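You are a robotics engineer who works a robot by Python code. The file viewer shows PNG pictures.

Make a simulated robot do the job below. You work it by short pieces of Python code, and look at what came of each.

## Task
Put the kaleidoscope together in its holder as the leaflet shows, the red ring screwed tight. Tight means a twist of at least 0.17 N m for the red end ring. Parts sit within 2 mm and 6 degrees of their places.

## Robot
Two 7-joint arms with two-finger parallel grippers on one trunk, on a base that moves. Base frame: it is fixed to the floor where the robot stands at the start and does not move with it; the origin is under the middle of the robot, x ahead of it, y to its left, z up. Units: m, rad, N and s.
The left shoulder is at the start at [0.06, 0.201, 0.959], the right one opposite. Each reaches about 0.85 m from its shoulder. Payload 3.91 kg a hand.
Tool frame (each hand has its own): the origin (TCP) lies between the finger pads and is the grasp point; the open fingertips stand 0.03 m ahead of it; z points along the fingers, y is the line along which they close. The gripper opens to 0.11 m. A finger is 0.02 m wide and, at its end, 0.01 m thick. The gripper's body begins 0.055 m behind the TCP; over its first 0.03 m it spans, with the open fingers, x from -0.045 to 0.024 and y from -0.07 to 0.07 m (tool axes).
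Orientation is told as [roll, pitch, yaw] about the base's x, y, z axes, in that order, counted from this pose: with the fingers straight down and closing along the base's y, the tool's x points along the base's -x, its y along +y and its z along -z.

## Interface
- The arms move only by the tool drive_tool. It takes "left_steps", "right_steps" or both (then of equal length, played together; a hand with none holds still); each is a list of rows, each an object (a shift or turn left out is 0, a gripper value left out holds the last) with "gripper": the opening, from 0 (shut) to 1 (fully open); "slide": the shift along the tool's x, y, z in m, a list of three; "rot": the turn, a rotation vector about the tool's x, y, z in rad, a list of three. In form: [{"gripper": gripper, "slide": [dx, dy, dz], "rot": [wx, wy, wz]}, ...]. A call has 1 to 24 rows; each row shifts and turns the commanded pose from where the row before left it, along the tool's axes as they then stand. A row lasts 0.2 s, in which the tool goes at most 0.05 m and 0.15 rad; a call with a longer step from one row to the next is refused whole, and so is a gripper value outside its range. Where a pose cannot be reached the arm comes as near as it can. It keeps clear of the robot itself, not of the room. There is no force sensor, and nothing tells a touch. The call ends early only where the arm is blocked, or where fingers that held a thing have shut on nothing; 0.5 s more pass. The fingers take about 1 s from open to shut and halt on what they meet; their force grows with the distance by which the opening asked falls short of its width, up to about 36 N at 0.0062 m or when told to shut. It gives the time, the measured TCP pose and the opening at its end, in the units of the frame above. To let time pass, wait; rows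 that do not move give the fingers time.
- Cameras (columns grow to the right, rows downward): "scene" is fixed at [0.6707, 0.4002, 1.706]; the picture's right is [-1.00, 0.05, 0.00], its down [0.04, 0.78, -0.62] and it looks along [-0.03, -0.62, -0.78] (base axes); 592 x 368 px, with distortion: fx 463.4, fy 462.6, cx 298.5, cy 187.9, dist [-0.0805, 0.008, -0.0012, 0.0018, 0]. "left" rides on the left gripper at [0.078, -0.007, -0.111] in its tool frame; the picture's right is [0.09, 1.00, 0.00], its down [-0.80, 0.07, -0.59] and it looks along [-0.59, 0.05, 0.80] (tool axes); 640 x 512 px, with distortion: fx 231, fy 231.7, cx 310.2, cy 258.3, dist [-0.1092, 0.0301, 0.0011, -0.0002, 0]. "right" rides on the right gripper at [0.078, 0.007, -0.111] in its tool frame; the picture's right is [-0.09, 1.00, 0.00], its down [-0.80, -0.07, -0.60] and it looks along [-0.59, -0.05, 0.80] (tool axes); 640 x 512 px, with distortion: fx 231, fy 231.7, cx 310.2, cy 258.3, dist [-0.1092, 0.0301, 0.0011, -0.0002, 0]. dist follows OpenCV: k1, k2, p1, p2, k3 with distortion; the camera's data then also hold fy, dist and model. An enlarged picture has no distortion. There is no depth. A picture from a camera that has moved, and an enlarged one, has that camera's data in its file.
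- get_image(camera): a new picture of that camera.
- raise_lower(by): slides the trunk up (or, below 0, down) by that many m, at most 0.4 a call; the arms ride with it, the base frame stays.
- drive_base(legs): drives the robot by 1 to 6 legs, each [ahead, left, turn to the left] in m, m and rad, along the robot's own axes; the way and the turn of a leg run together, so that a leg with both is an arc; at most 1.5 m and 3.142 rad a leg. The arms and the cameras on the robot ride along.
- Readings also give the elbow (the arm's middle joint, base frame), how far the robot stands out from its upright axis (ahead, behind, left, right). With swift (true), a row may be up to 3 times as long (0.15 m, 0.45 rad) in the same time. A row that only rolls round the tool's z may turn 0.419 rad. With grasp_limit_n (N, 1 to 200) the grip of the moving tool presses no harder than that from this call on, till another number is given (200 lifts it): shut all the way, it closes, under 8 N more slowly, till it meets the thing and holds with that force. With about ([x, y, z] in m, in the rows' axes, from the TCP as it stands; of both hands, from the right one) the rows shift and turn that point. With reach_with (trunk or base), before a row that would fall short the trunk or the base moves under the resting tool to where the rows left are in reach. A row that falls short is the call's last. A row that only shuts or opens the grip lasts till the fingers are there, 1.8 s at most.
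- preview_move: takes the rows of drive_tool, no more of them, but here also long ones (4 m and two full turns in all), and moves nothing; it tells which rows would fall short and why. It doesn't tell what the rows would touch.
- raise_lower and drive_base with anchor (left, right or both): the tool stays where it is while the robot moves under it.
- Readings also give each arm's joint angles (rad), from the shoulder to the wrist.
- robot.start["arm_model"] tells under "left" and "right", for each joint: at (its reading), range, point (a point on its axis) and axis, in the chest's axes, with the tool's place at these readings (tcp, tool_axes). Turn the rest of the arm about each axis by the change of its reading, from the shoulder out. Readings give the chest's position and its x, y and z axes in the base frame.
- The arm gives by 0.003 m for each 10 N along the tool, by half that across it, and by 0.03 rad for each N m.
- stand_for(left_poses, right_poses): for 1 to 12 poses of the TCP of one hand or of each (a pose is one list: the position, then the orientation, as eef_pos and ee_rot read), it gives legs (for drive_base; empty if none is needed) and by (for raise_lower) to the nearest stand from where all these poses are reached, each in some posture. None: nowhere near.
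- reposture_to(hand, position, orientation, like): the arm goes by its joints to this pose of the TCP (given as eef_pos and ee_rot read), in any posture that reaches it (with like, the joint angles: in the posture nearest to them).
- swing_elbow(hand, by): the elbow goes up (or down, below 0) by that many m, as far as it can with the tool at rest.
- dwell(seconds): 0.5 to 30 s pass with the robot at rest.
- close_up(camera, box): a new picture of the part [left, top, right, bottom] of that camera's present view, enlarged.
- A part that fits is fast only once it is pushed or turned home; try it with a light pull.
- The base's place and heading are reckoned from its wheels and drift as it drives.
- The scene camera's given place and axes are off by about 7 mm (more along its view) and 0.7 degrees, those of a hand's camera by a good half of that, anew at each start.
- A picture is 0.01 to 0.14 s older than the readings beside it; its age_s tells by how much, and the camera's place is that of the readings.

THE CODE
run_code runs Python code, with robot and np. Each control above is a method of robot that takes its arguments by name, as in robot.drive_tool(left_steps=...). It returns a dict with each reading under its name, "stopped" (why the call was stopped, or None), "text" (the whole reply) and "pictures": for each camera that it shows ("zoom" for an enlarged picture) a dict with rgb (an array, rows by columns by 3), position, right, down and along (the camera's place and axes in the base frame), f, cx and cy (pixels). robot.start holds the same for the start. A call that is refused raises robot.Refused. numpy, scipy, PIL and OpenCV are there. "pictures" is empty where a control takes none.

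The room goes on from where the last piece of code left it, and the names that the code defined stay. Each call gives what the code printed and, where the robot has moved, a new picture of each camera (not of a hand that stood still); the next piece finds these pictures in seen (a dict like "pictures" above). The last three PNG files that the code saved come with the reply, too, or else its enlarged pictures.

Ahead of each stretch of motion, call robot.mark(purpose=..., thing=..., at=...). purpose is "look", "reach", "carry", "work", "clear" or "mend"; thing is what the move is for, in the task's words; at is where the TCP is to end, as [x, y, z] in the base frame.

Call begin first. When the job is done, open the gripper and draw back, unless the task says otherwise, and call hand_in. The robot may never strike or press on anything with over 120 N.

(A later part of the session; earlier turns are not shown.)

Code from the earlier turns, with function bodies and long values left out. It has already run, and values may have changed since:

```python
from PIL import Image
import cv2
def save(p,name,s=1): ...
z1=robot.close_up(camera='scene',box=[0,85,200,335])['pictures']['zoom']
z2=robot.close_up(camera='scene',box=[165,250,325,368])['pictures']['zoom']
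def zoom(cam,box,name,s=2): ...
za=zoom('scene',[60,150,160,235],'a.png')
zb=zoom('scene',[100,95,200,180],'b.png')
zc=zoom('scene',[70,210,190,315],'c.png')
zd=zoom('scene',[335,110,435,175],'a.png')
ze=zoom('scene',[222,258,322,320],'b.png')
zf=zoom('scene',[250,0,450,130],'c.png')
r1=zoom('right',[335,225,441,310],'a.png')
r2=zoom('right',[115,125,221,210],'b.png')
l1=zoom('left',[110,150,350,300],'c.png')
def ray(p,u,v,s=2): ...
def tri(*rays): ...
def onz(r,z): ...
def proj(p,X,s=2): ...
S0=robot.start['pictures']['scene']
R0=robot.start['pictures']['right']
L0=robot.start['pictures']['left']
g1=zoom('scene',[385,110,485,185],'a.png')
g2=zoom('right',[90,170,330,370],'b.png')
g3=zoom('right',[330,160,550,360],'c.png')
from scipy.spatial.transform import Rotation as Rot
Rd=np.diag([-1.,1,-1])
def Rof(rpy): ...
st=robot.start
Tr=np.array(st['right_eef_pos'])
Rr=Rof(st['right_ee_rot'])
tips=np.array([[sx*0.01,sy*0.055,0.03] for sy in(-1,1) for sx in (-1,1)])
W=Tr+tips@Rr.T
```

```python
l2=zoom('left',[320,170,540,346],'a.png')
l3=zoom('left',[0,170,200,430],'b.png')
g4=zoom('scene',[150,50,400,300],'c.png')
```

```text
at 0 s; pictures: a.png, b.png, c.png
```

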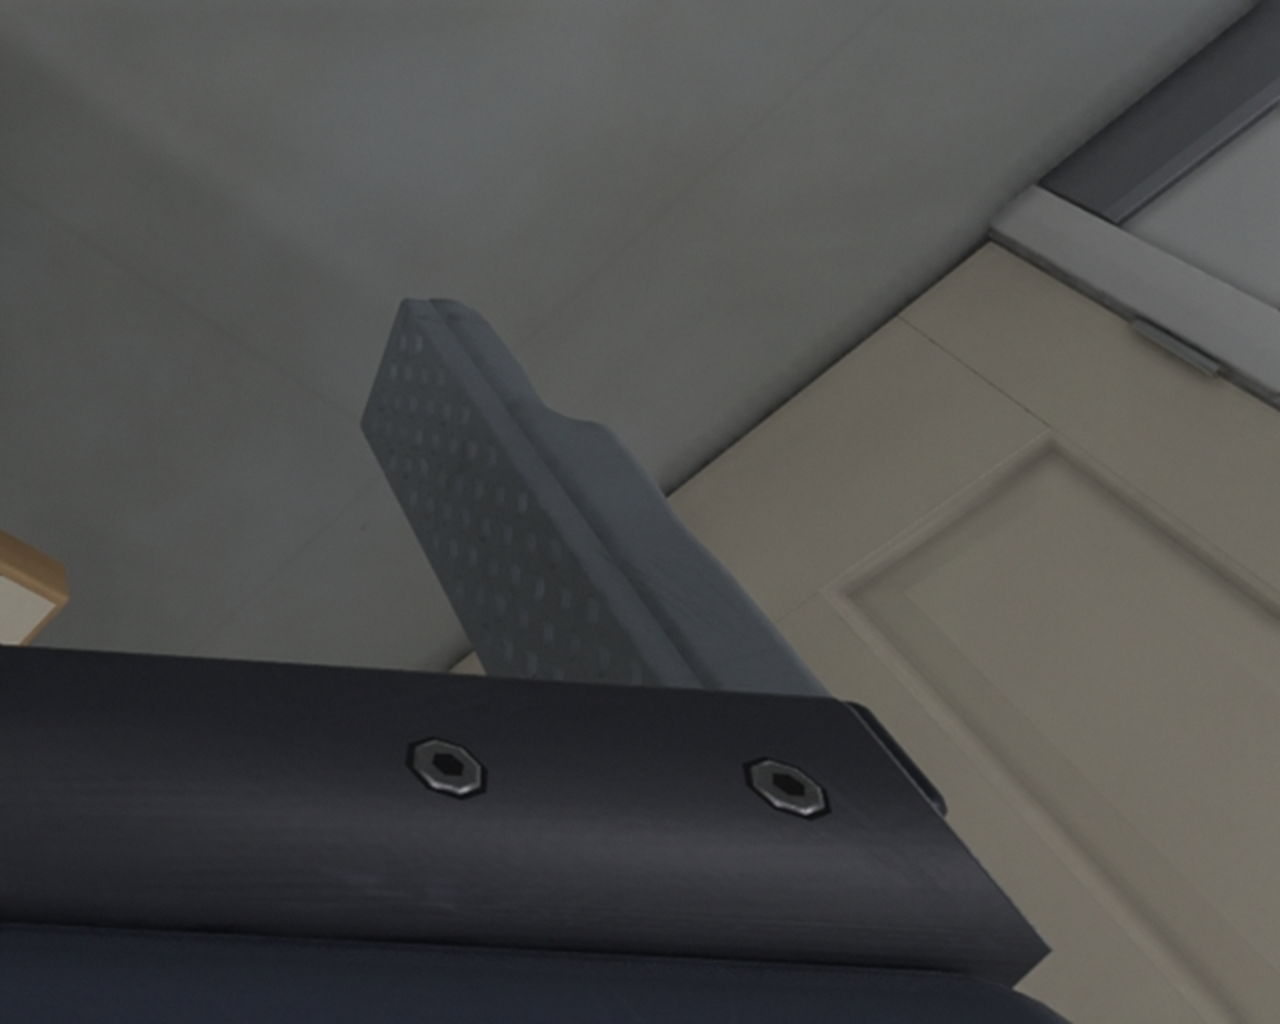

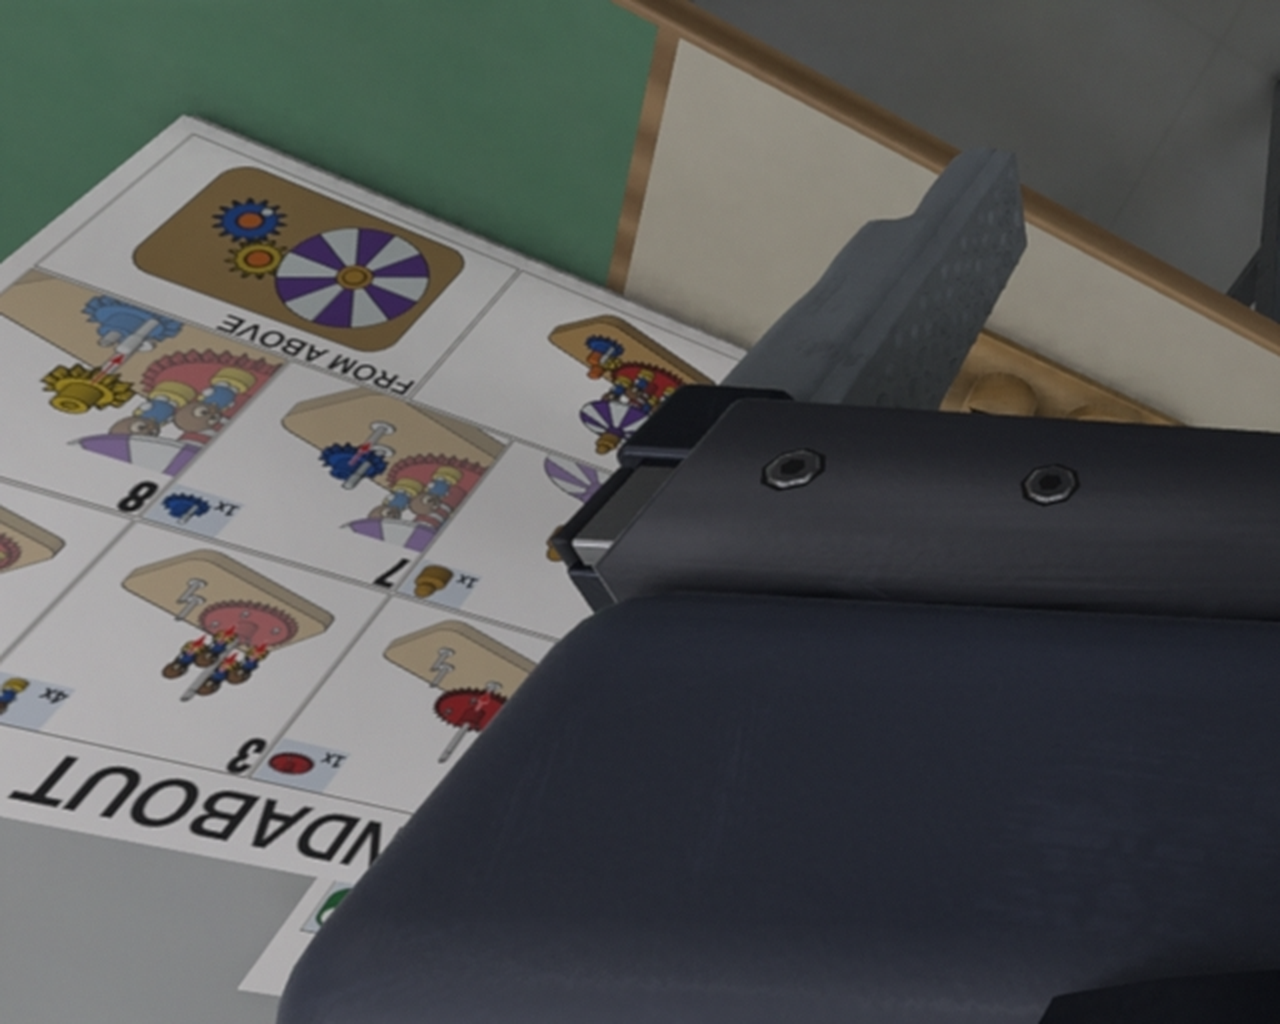

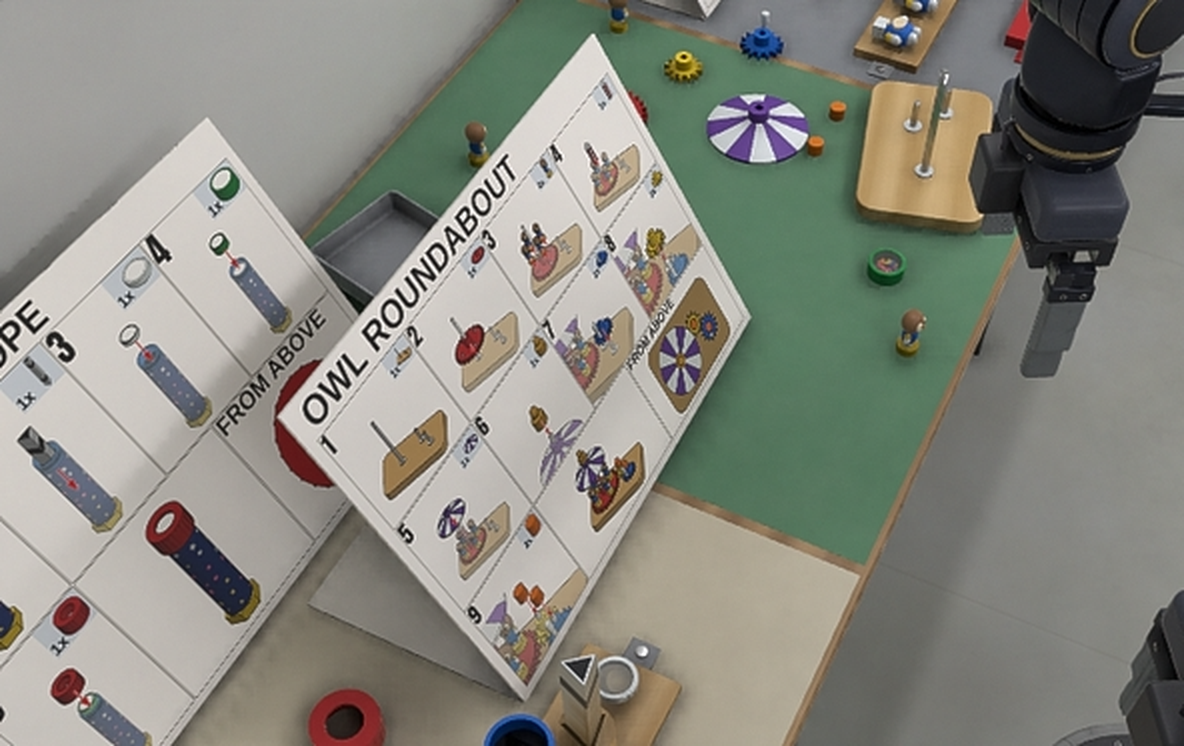

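```python
from scipy.optimize import least_squares
def orth(M):
    U,_,Vt=np.linalg.svd(M); return U@Vt
def camR(p): return orth(np.stack([p['right'],p['down'],p['along']],1))
def tag(p,cam,st,ep=0):
    p['cam']=cam;p['ep']=ep
    p['T']={h:(np.array(st[h+'_eef_pos']),Rof(st[h+'_ee_rot'])) for h in('left','right')}
    p['w']={h:st[h+'_gripper_width'] for h in('left','right')}
    return p
for p in (z1,z2,za,zb,zc,zd,ze,zf,g1,g4,S0): tag(p,'scene',st)
for p in (r1,r2,g2,g3,R0): tag(p,'right',st)
for p in (l1,l2,l3,L0): tag(p,'left',st)
CAL={c:np.zeros(6) for c in('scene','left','right')}
def cor(p,cal=None):
    c=(cal or CAL)[p['cam']]
    R=camR(p); q=dict(p); q['position']=np.array(p['position'])+R@c[:3]
    R2=R@Rot.from_rotvec(c[3:]).as_matrix()
    q['right'],q['down'],q['along']=R2.T
    return q
OBS=[('screw',ze,819,134),('screw',r1,261,375),('tab1',ze,897,124),('tab1',r1,246,305),('tab2',ze,788,80),('tab2',r1,189,393),
('b2',ze,603,103),('b2',r1,218,543),('cell',zd,469,313),('cell',r2,393,499),('owl',zd,571,543),('owl',r2,871,440),
('mat',z1,1084,463),('mat',l1,219,267),('mat',g2,1237,90),('mat',g3,56,145),('mat',l3,680,38),
('gm',l1,190,252),('gm',g2,1214,80),('gm',z1,1088,453),
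('mat2',l1,1179,773),('mat2',g3,848,497),('lc',ze,355,338),('lc',r1,424,688),
('sk1',ze,620,550),('sk1',r1,772,593),('sk2',ze,675,385),('sk2',r1,619,563),
('wheel',g2,827,457),('wheel',l3,354,277),('wheel',z1,912,256),
('lc2',g2,626,292),('lc2',l3,184,117),('lc2',z1,982,213),('grid',g2,972,424),('grid',l3,519,270),('grid2',g2,920,597),('grid2',l3,412,399),
('kal',l3,238,990),('kal',z1,453,20),('red3',l3,291,764),('red3',z1,715,154),('leg',l1,1057,310),('leg',g3,309,104)]
TOBS=[('right',(-.01,-.055,.03),g1,309,187),('right',(.01,-.055,.03),g1,410,184),
('right',(-.01,-.055,.03),g2,787,384),('right',(.01,-.055,.03),g2,746,273),('right',(-.01,.055,.03),g3,360,381),('right',(.01,.055,.03),g3,379,254),
('left',(-.01,-.055,.03),l1,699,550),('left',(.01,-.055,.03),l1,682,422),('left',(-.01,.055,.03),l2,359,425),('left',(.01,.055,.03),l2,404,297)]
names=sorted({o[0] for o in OBS})
X0=np.array([tri(*[ray(o[1],o[2],o[3]) for o in OBS if o[0]==n])[0] for n in names])
def res(x,show=False):
    cal={'scene':x[:6],'left':x[6:12],'right':x[12:18]};X=dict(zip(names,x[18:].reshape(-1,3)));r=[]
    for n,p,u,v in OBS:
        e=proj(cor(p,cal),X[n])[0]-[u,v]; r+=list(e/2)
        if show: print(n,p['cam'],e.round(1))
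    for h,q,p,u,v in TOBS:
        T,R=p['T'][h]; e=proj(cor(p,cal),T+R@np.array(q))[0]-[u,v]; r+=list(e/3)
        if show: print(h,q,p['cam'],e.round(1))
    r+=list(x[:6]/[.007,.007,.012,.012,.012,.012])+list(x[6:12]/[.004,.004,.007,.007,.007,.007])+list(x[12:18]/[.004,.004,.007,.007,.007,.007])
    r+=[(X[n][2]-X['mat'][2])/0.0005 for n in('gm','mat2')]+[X['leg'][2]/0.003]
    return np.array(r)
sol=least_squares(res,np.r_[np.zeros(18),X0.ravel()],x_scale=0.01)
res(sol.x,True);print(sol.x[:18].reshape(3,6))
CAL={'scene':sol.x[:6],'left':sol.x[6:12],'right':sol.x[12:18]};PT=dict(zip(names,sol.x[18:].reshape(-1,3)));print(PT)
```

```text
screw scene [-0. -0.]
screw right [ 0. -0.]
tab1 scene [0. 0.]
tab1 right [-0.  0.]
tab2 scene [-0.3 -0.4]
tab2 right [ 0.3 -0.4]
b2 scene [-0.3 -0.3]
b2 right [ 0.3 -0.4]
cell scene [0.2 0.5]
cell right [-0.3  0.2]
owl scene [-0.4 -0.6]
owl right [ 0.3 -0.4]
mat scene [1.8 1.2]
mat left [ 0.5 -0.2]
mat right [-0.5  0.5]
mat right [-0.5  0.4]
mat left [-0.1  0.1]
gm left [-0.1 -0.1]
gm right [-0.5  1. ]
gm scene [1.8 1.6]
mat2 left [-0.3 -1. ]
mat2 right [0.4 1.2]
lc scene [0.4 0.4]
lc right [-0.4  0.5]
sk1 scene [-0.2 -0.2]
sk1 right [ 0.2 -0.2]
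sk2 scene [-0.2 -0.2]
sk2 right [ 0.1 -0.2]
wheel right [-0.2  0.1]
wheel left [0.4 0.2]
wheel scene [ 0.6 -0.4]
lc2 right [0.4 0.2]
lc2 left [-0.4 -0.7]
lc2 scene [-1.   0.1]
grid right [-0.  -0.3]
grid left [-0.   0.3]
grid2 right [-0.  -0.6]
grid2 left [-0.   0.7]
kal left [-0.3 -0. ]
kal scene [-0.3  0.6]
red3 left [-0.1 -0. ]
red3 scene [-0.1  0.1]
leg left [0.7 0.3]
leg right [-0.8 -0.3]
right (-0.01, -0.055, 0.03) scene [0.3 0.4]
right (0.01, -0.055, 0.03) scene [-0.2 -0.4]
right (-0.01, -0.055, 0.03) right [1.7 5.1]
right (0.01, -0.055, 0.03) right [-0.4 -5.5]
right (-0.01, 0.055, 0.03) right [-0.5  2. ]
right (0.01, 0.055, 0.03) right [-0.7 -1.4]
left (-0.01, -0.055, 0.03) left [0.7 3.9]
left (0.01, -0.055, 0.03) left [ 0.4 -2. ]
left (-0.01, 0.055, 0.03) left [-0.4  2.2]
left (0.01, 0.055, 0.03) left [-0.6 -2.8]
[[-0.0005  0.0021 -0.0069 -0.0162  0.0057  0.0014]
 [ 0.0004  0.0039  0.0031 -0.0006 -0.0032  0.0006]
 [ 0.0005  0.0006  0.0105 -0.0081 -0.      0.002 ]]
{'b2': array([ 0.6995, -0.0832,  0.7864]), 'cell': array([ 0.4139, -0.458 ,  0.7953]), 'gm': array([ 0.4801, -0.1451,  0.7786]), 'grid': array([ 0.6238, -0.2674,  0.7929]), 'grid2': array([ 0.6638, -0.2884,  0.8647]), 'kal': array([ 0.9638, -0.3928,  1.0447]), 'lc': array([ 0.746 , -0.038 ,  0.7847]), 'lc2': array([ 0.5456, -0.4058,  0.7858]), 'leg': array([0.7236, 0.1768, 0.0004]), 'mat': array([ 0.4846, -0.1363,  0.7786]), 'mat2': array([0.695 , 0.2472, 0.7785]), 'owl': array([ 0.4084, -0.365 ,  0.8181]), 'red3': array([ 0.7655, -0.2761,  1.0099]), 'screw': array([ 0.6588, -0.0755,  0.7844]), 'sk1': array([0.6974, 0.019 , 0.8154]), 'sk2': array([ 0.6869, -0.0114,  0.8153]), 'tab1': array([ 0.6439, -0.0783,  0.7815]), 'tab2': array([ 0.6643, -0.0889,  0.7813]), 'wheel': array([ 0.6148, -0.3266,  0.8234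])}
at 0 s; pictures: none, as the robot has not moved
```

```python
ZT=0.7785
def cr(p,u,v,s=2): return ray(cor(p),u,v,s)
t=PT['mat2']-PT['mat'];t[2]=0;t/=np.linalg.norm(t);n=np.array([t[1],-t[0],0]);print('n',n,np.degrees(np.arctan2(n[1],n[0])))
def nt(X): return np.array([X@n,X@t,X[2]])
def pr(name,X): print(name,X,'nt',nt(X))
pr('edge',PT['mat']);pr('edge2',PT['mat2']);pr('leg',PT['leg']);pr('cell',PT['cell']);pr('owl',PT['owl'])
pr('disc',tri(cr(ze,720,242),cr(r1,433,508))[0])
pr('lc',PT['lc']);pr('lc2',PT['lc2']);pr('kal top',PT['kal'])
P=np.array([PT[k] for k in('lc','lc2','grid','grid2','red3','wheel')]);c=P.mean(0);nn=np.linalg.svd(P-c)[2][2]
def onplane(r,c,nn): o,d=r; return o+d*((c-o)@nn)/(d@nn)
OT1=onplane(cr(g4,276,417),c,nn);OT2=onplane(cr(g4,593,35),c,nn);pr('owl top1',OT1);pr('owl top2',OT2)
pr('owl back',onz(cr(z2,188,22),ZT))
pr('kal bottom',onz(cr(z1,352,715),ZT+.005));pr('kal bottom2',onz(cr(z1,590,402),ZT+.005))
pr('ring top',onz(cr(z2,266,266),ZT+.027));print('ring d',np.linalg.norm(onz(cr(z2,189,272),ZT+.027)-onz(cr(z2,343,260),ZT+.027)))
pr('ring bottom front',onz(cr(z2,270,363),ZT));pr('ring top front',onz(cr(z2,262,336),ZT+.027))
for z in(0.80,0.805): pr('hex',onz(cr(z2,661,496),z))
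for z in(0.90,0.92,0.94): pr('tube top',onz(cr(z2,628,319),z))
for z in(0.88,0.89,0.9,0.91): 
    print([onz(cr(ze,*q),z) for q in[(496,179),(635,147),(590,267)]])
pr('sk3',onz(cr(ze,496,424),0.8153))
pr('pole',onz(cr(zf,794,613),ZT+.015))
# base outline
for q in [(298,63),(340,64),(385,58),(420,30),(277,20)]: pr('base',onz(cr(R0,*q,1),0.05))
pr('leg2',onz(cr(R0,100,48,1),0))
zoom('scene',[400,200,592,368],'a.png');zoom('right',[220,0,480,130],'b.png');zoom('scene',[400,0,592,200],'c.png');
```

```text
n [ 0.8767 -0.481   0.    ] -28.75144723656787
edge [ 0.4846 -0.1363  0.7786] nt [0.4904 0.1136 0.7786]
edge2 [0.695  0.2472 0.7785] nt [0.4904 0.5511 0.7785]
leg [0.7236 0.1768 0.0004] nt [0.5494 0.5031 0.0004]
cell [ 0.4139 -0.458   0.7953] nt [ 0.5832 -0.2025  0.7953]
owl [ 0.4084 -0.365   0.8181] nt [ 0.5336 -0.1235  0.8181]
disc [ 0.6785 -0.0446  0.8045] nt [0.6163 0.2873 0.8045]
lc [ 0.746  -0.038   0.7847] nt [0.6723 0.3255 0.7847]
lc2 [ 0.5456 -0.4058  0.7858] nt [ 0.6735 -0.0933  0.7858]
kal top [ 0.9638 -0.3928  1.0447] nt [1.0339 0.1192 1.0447]
owl top1 [ 0.8795 -0.1112  1.0449] nt [0.8246 0.3255 1.0449]
owl top2 [ 0.6769 -0.4797  1.0428] nt [ 0.8241 -0.095   1.0428]
owl back [ 0.9157 -0.1319  0.7785] nt [0.8662 0.3248 0.7785]
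kal bottom [1.0379 0.0446 0.7835] nt [0.8884 0.5384 0.7835]
kal bottom2 [ 0.8917 -0.2146  0.7835] nt [0.885  0.2407 0.7835]
ring top [ 0.872  -0.0194  0.8055] nt [0.7739 0.4024 0.8055]
ring d 0.05221694819727736
ring bottom front [0.8735 0.004  0.7785] nt [0.7639 0.4237 0.7785]
ring top front [0.8711 0.0059 0.8055] nt [0.7609 0.4242 0.8055]
hex [0.7372 0.0659 0.8   ] nt [0.6146 0.4124 0.8   ]
hex [0.7369 0.0678 0.805 ] nt [0.6134 0.4139 0.805 ]
tube top [0.7402 0.0481 0.9   ] nt [0.6258 0.3982 0.9   ]
tube top [0.7385 0.0569 0.92  ] nt [0.62   0.4051 0.92  ]
tube top [0.7368 0.0658 0.94  ] nt [0.6143 0.412  0.94  ]
[array([ 0.7149, -0.0202,  0.88  ]), array([ 0.6914, -0.0249,  0.88  ]), array([ 0.6994, -0.0031,  0.88  ])]
[array([ 0.7144, -0.015 ,  0.89  ]), array([ 0.6911, -0.0197,  0.89  ]), array([0.699 , 0.0018, 0.89  ])]
[array([ 0.7138, -0.0099,  0.9   ]), array([ 0.6909, -0.0145,  0.9   ]), array([0.6987, 0.0067, 0.9   ])]
[array([ 0.7133, -0.0048,  0.91  ]), array([ 0.6906, -0.0093,  0.91  ]), array([0.6984, 0.0117, 0.91  ])]
sk3 [ 0.7187 -0.0056  0.8153] nt [0.6328 0.3408 0.8153]
pole [ 0.3584 -0.5803  0.7935] nt [ 0.5934 -0.3363  0.7935]
base [ 0.2277 -0.191   0.05  ] nt [ 0.2916 -0.0579  0.05  ]
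base [ 0.2456 -0.0234  0.05  ] nt [0.2266 0.0976 0.05  ]
base [0.238  0.1569 0.05  ] nt [0.1332 0.252  0.05  ]
base [0.161  0.2844 0.05  ] nt [0.0044 0.3268 0.05  ]
base [ 0.0896 -0.2535  0.05  ] nt [ 0.2005 -0.1792  0.05  ]
leg2 [ 0.0853 -0.9969  0.    ] nt [ 0.5543 -0.8329  0.    ]
at 0 s; pictures: a.png, b.png, c.png
```

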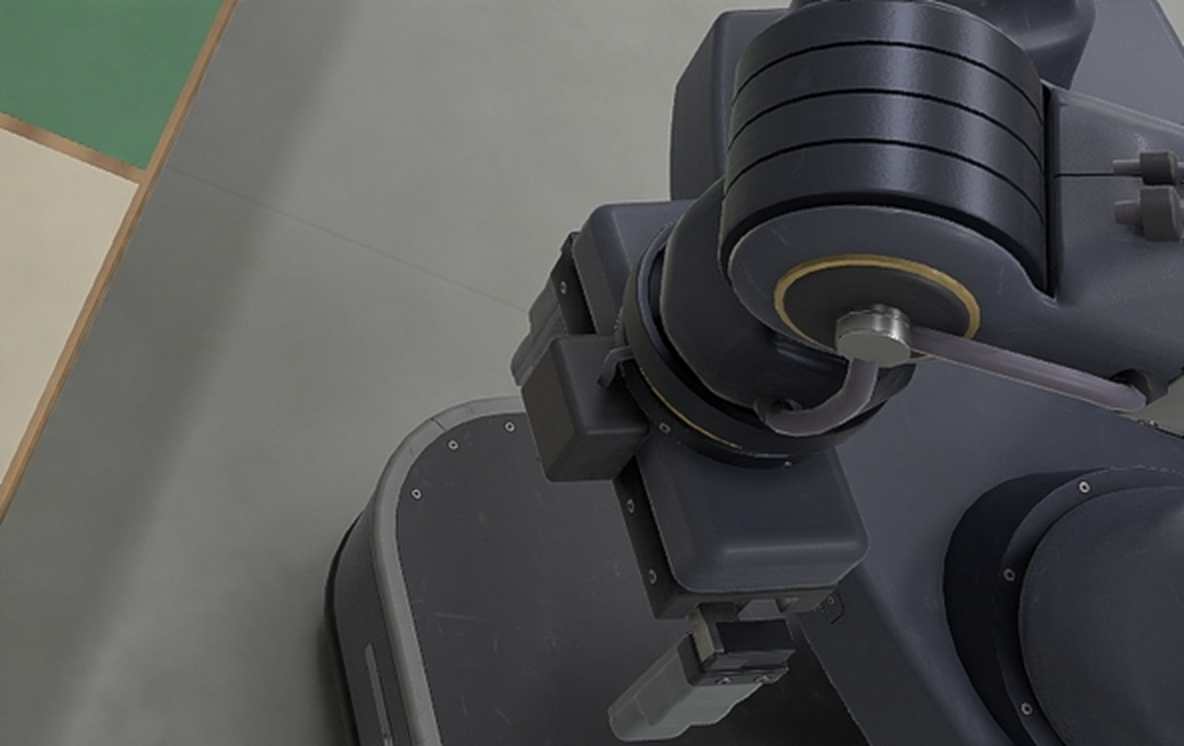

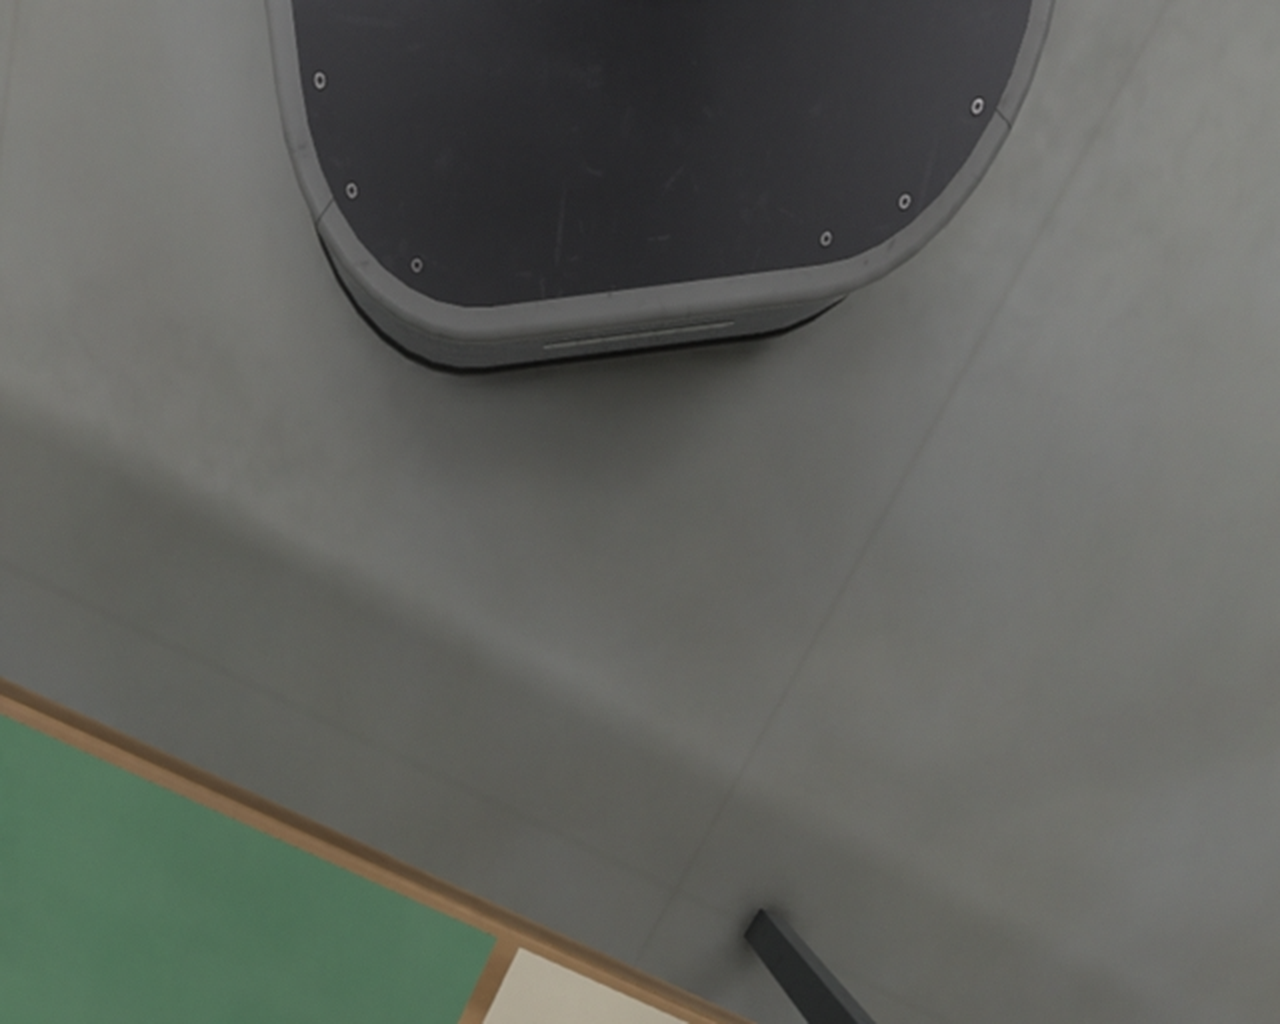

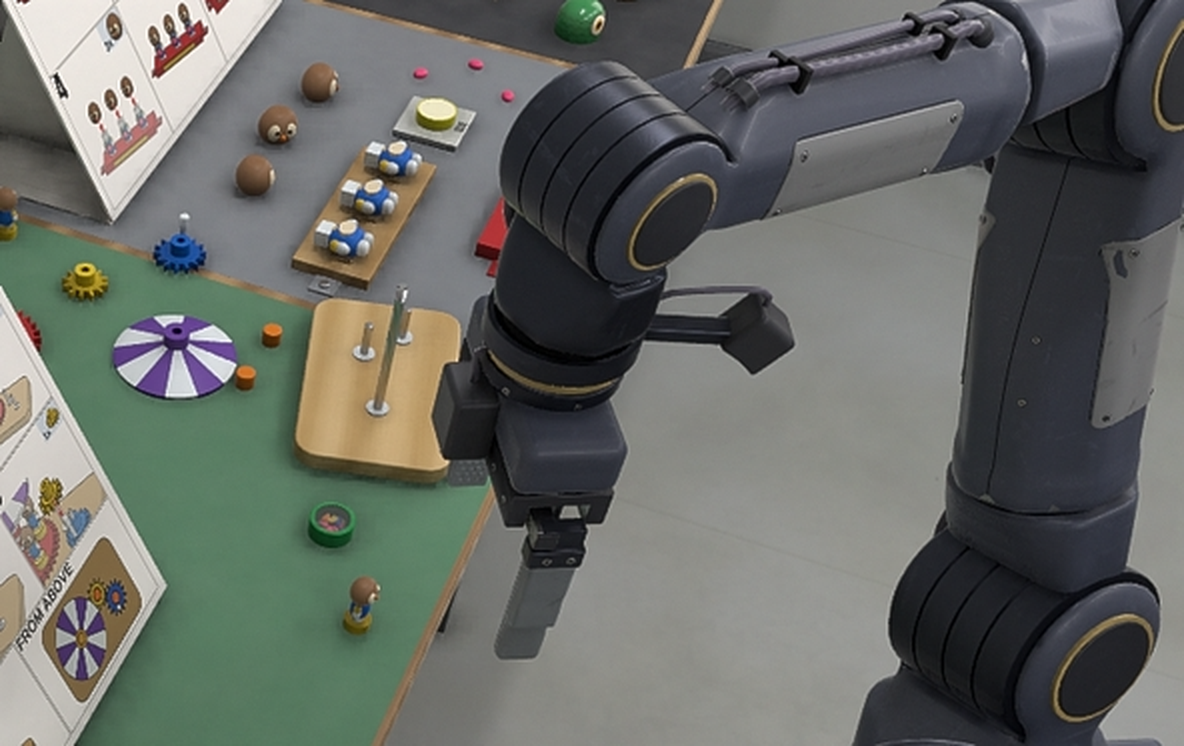

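```python
pr('door',onz(cr(l2,990,238),0));pr('door',onz(cr(l2,667,497),0));pr('wall',onz(cr(l2,1260,5),0))
zt=zoom('scene',[225,286,275,317],'a.png')
im=zt['rgb'].astype(float);Image.fromarray((255*(im/255)**0.45).astype('uint8')).resize((1184,746),Image.LANCZOS).save('a.png')
def W(a,b,z): return a*n+b*t+np.array([0,0,z])
H=np.arctan2(n[1],n[0])
print(robot.stand_for(left_poses=[list(W(.774,.402,.815))+[0,0,H-1.57],list(W(.614,.412,1.09))+[0,0,H],list(W(.616,.287,.83))+[0,0,H+.8]],right_poses=[list(W(.583,-.2,.815))+[0,0,H],list(W(.614,.412,1.0))+[0,0,H+.5]])['text'])
```

```text
door [0.7651 1.3074 0.    ] nt [0.0419 1.5142 0.    ]
door [1.1192 1.1136 0.    ] nt [0.4455 1.5147 0.    ]
wall [0.5211 1.4226 0.    ] nt [-0.2274  1.4978  0.    ]
legs: [[0.375, 0.0, 0.0]]
by: 0.1
at 0 s; pictures: scene, a.png
```

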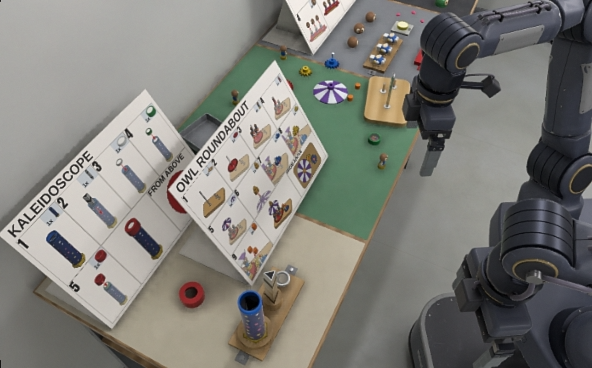

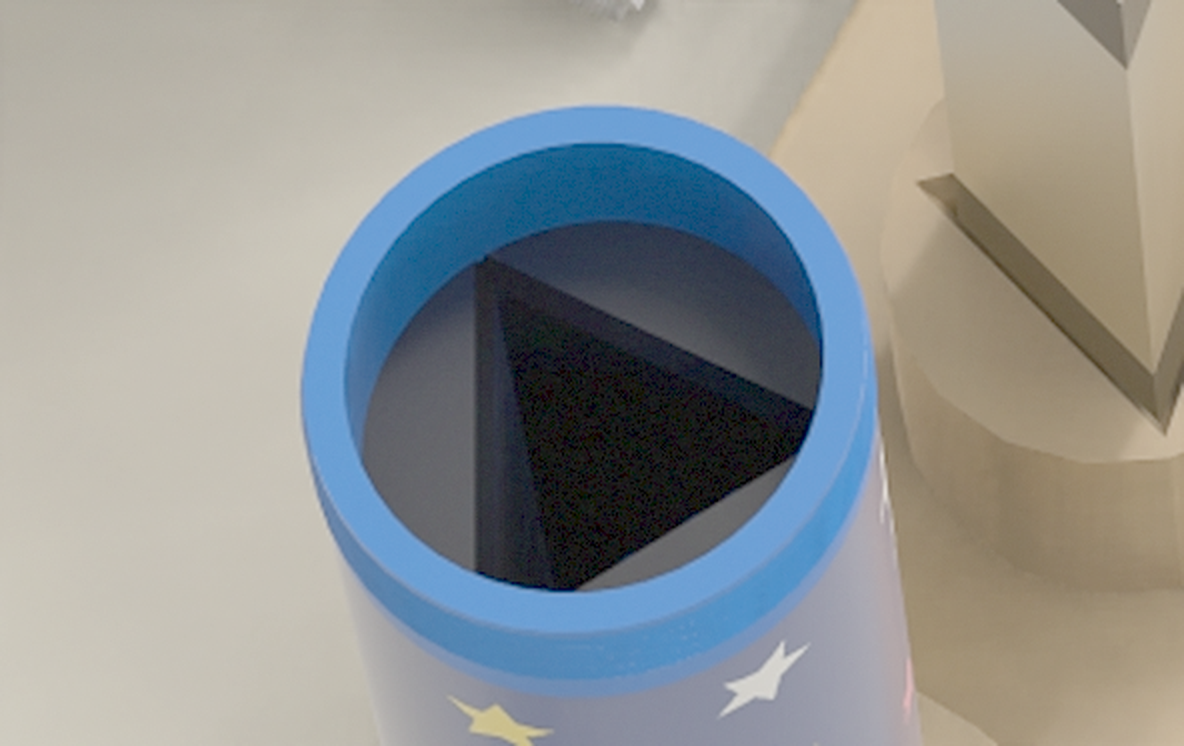

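```python
ST=robot.start;EP=0
tag(zt,'scene',ST)
def shot(cam,box,name=None,s=2,N=1,gamma=1):
    ps=[robot.close_up(camera=cam,box=[float(b) for b in box])['pictures']['zoom'] for _ in range(N)]
    z=ps[0]; z['img']=np.mean([p['rgb'].astype(float) for p in ps],0); tag(z,cam,ST,EP)
    if name: show(z,name,s,gamma)
    return z
def show(z,name,s=2,gamma=1,curves=(),pts=()):
    im=z.get('img',z['rgb']).astype(float); im=(255*(im/255)**gamma).clip(0,255).astype('uint8')
    im=cv2.resize(im,None,fx=s,fy=s,interpolation=cv2.INTER_CUBIC)
    for c in curves:
        for q in proj(cor(z),c,s): cv2.circle(im,(int(round(q[0]*16)),int(round(q[1]*16))),16,(255,255,0),-1,cv2.LINE_AA,4)
    for c in pts:
        for q in proj(cor(z),c,s): cv2.drawMarker(im,(int(round(q[0])),int(round(q[1]))),(255,0,0),cv2.MARKER_CROSS,12,1)
    Image.fromarray(im).save(name)
s_tube=shot('scene',[225,286,275,317],N=4)
s_prism=shot('scene',[240,262,310,306],'a.png',N=3)
s_ring=shot('scene',[160,275,222,313],'b.png',N=3)
s_hex=shot('scene',[205,308,301,368],'c.png',N=3)
s_cell=shot('scene',[354,127,394,152],N=3)
for a,b in [((476,270),(476,570)),((490,257),(812,409)),((795,456),(580,590))]:
    d=onz(cr(zt,*b),.925)-onz(cr(zt,*a),.925);print(np.degrees(np.arctan2(d[1],d[0])))
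goal=W(.19,.225,0)[:2]; x0=np.array(ST['robot x, y, heading']); th=H-x0[2]
d=goal-x0[:2]; a=-(x0[2]+th/2); leg=np.array([[np.cos(a),-np.sin(a)],[np.sin(a),np.cos(a)]])@d/np.sinc(th/2/np.pi)
print(goal,leg,th)
robot.mark(purpose='reach',thing='mirror prism',at=[float(v) for v in W(.605,.40,1.096)])
ST=robot.drive_base(legs=[[float(leg[0]),float(leg[1]),float(th)]]);EP=1
print(ST['text'])
```

```text
90.9579656482754
151.04050735057555
31.21197997638361
[0.2748 0.1059] [0.2466 0.1736] -0.5038074189915344
t: 2.4
left_eef_pos: [0.7201, 0.0589, 1.0952]
left_ee_rot: [0.0, 0.004, -0.514]
left_gripper_width: 0.1098
left_joint angles: [-0.328, 0.192, 0.072, 1.438, -0.337, 1.649, 0.396]
left_elbow: [0.5291, 0.3041, 1.2774]
right_eef_pos: [0.5589, -0.2376, 1.1016]
right_ee_rot: [0.001, 0.002, -0.513]
right_gripper_width: 0.11
right_joint angles: [-0.293, 0.225, 0.155, 1.396, -0.351, 1.674, 0.436]
right_elbow: [0.2453, -0.2161, 1.2759]
trunk travel left (down, up): [-0.403, 0.187]
robot x, y, heading: [0.2778, 0.1053, -0.513]
stands out: [0.465, 0.287, 0.369, 0.369]
chest position: [0.2786, 0.1056, 0.9576]
chest axes: [[0.8713, -0.4908, -0.0017], [0.4908, 0.8713, -0.0001], [0.0015, -0.0008, 1.0]]
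at 2 s; pictures: scene, right, left, a.png, b.png, c.png
```

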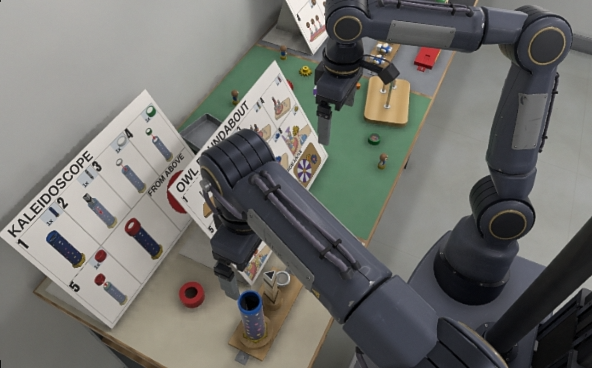

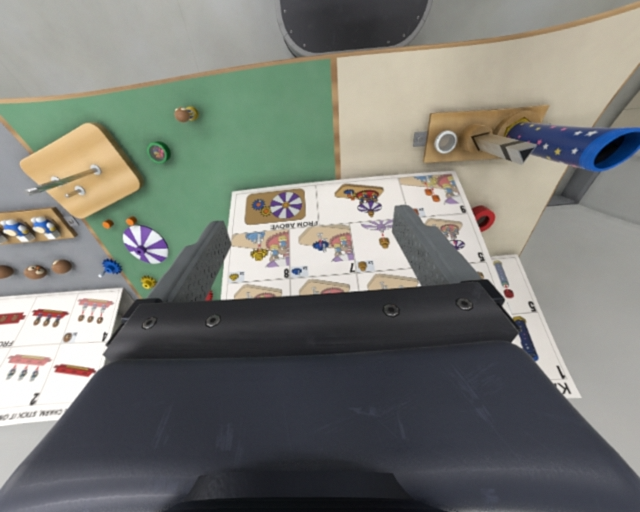

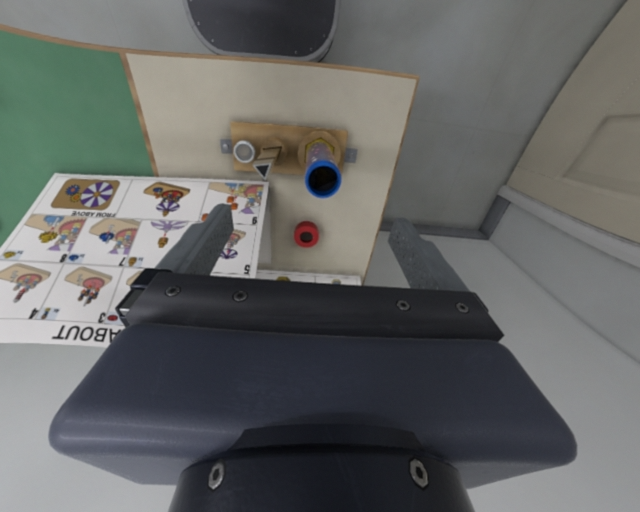

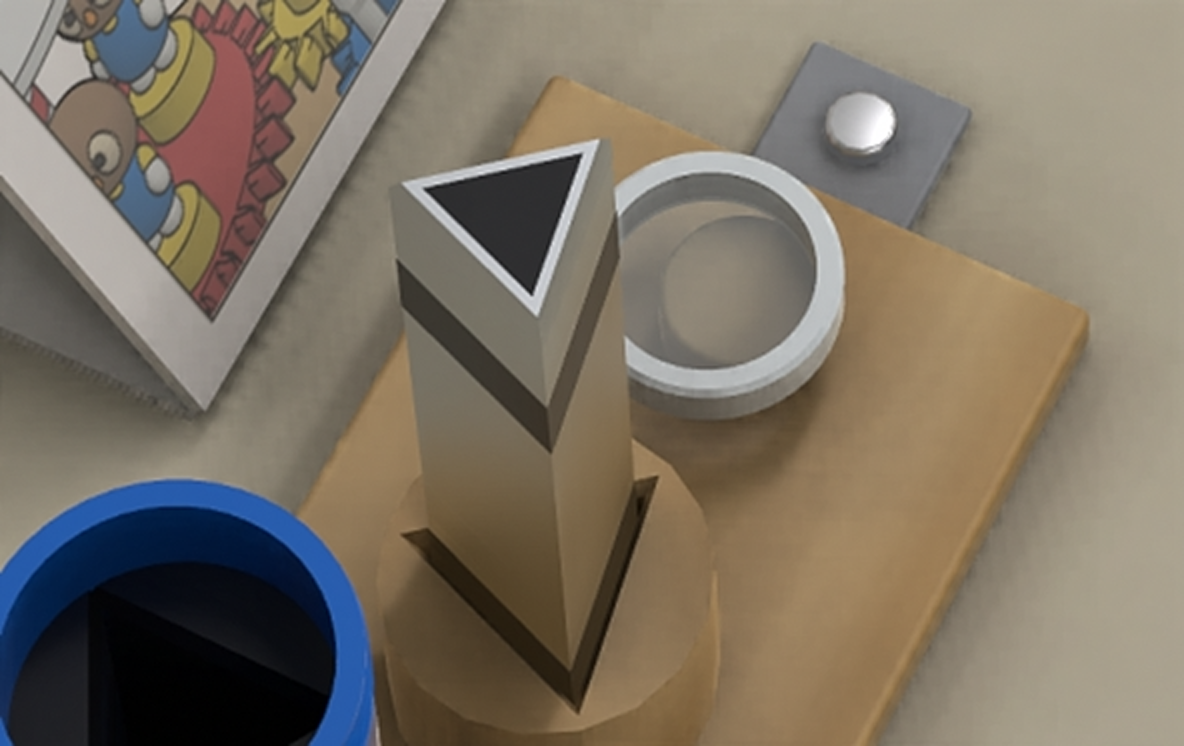

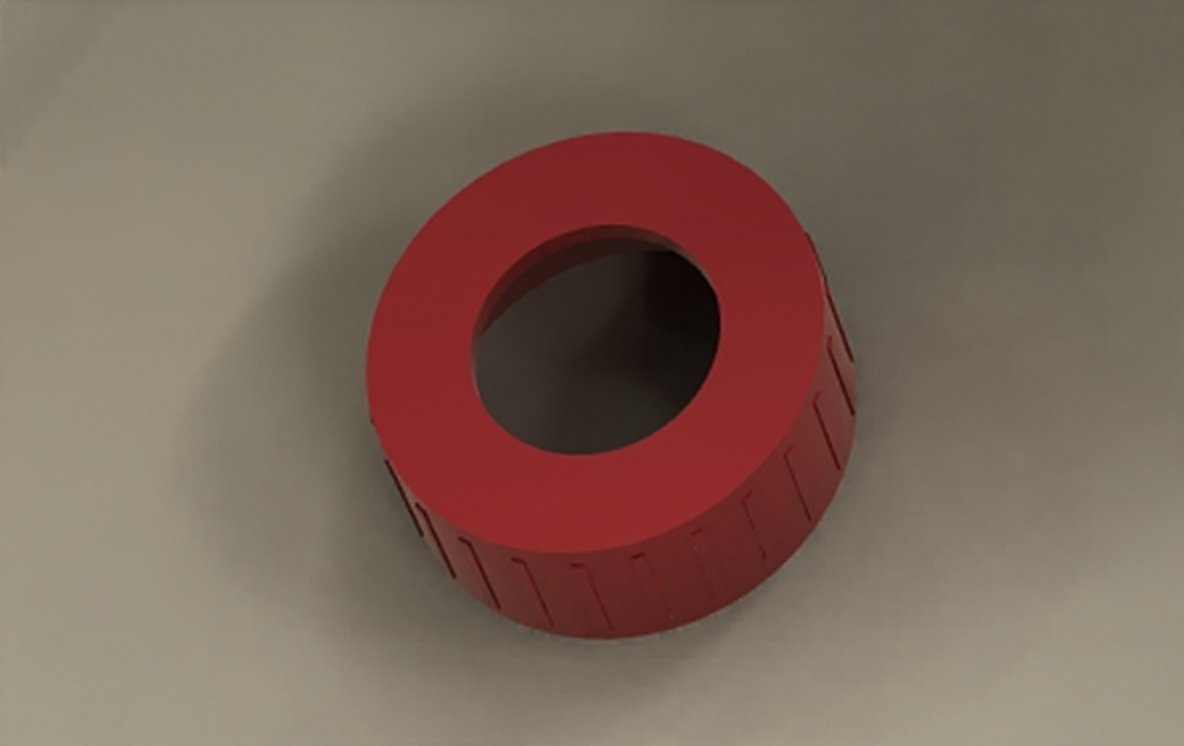

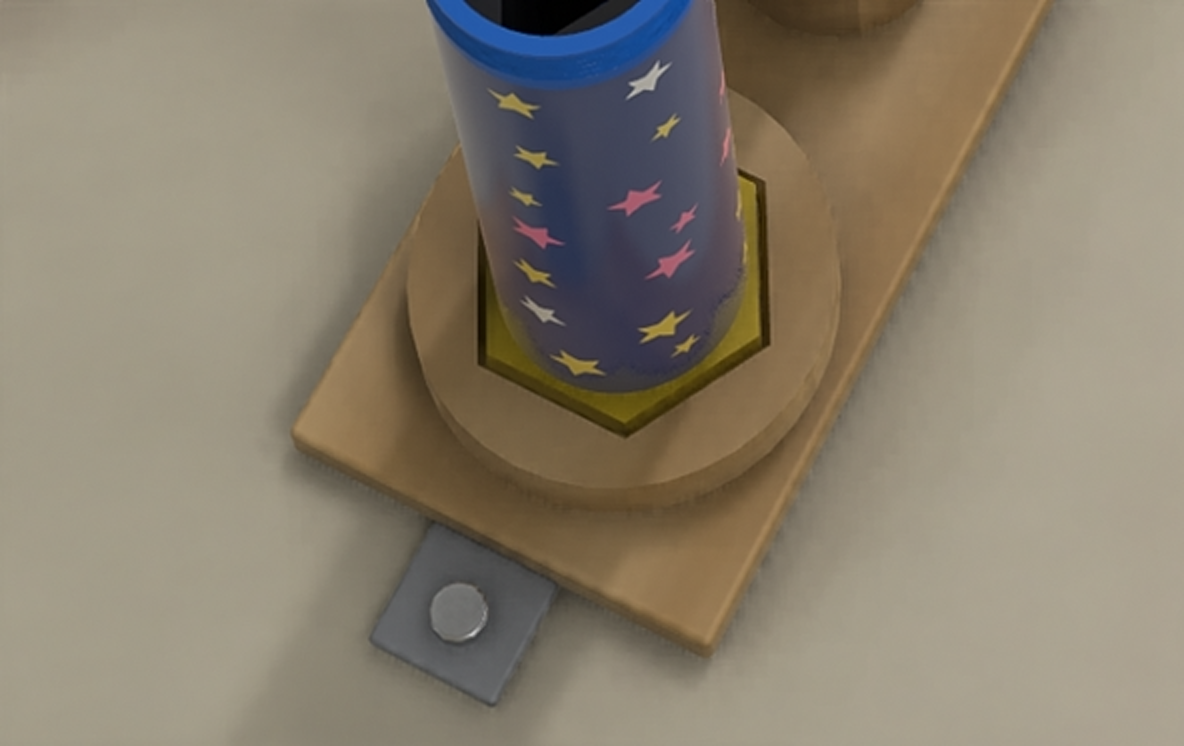

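```python
L1=tag(seen['left'],'left',ST,1);R1=tag(seen['right'],'right',ST,1)
l_tube=shot('left',[285,125,365,205],'a.png',N=4,gamma=.6)
l_prism=shot('left',[215,115,295,190],'b.png',N=4)
r_tube=shot('right',[480,100,640,200],'c.png',N=4)
```

```text
at 2 s; pictures: a.png, b.png, c.png
```

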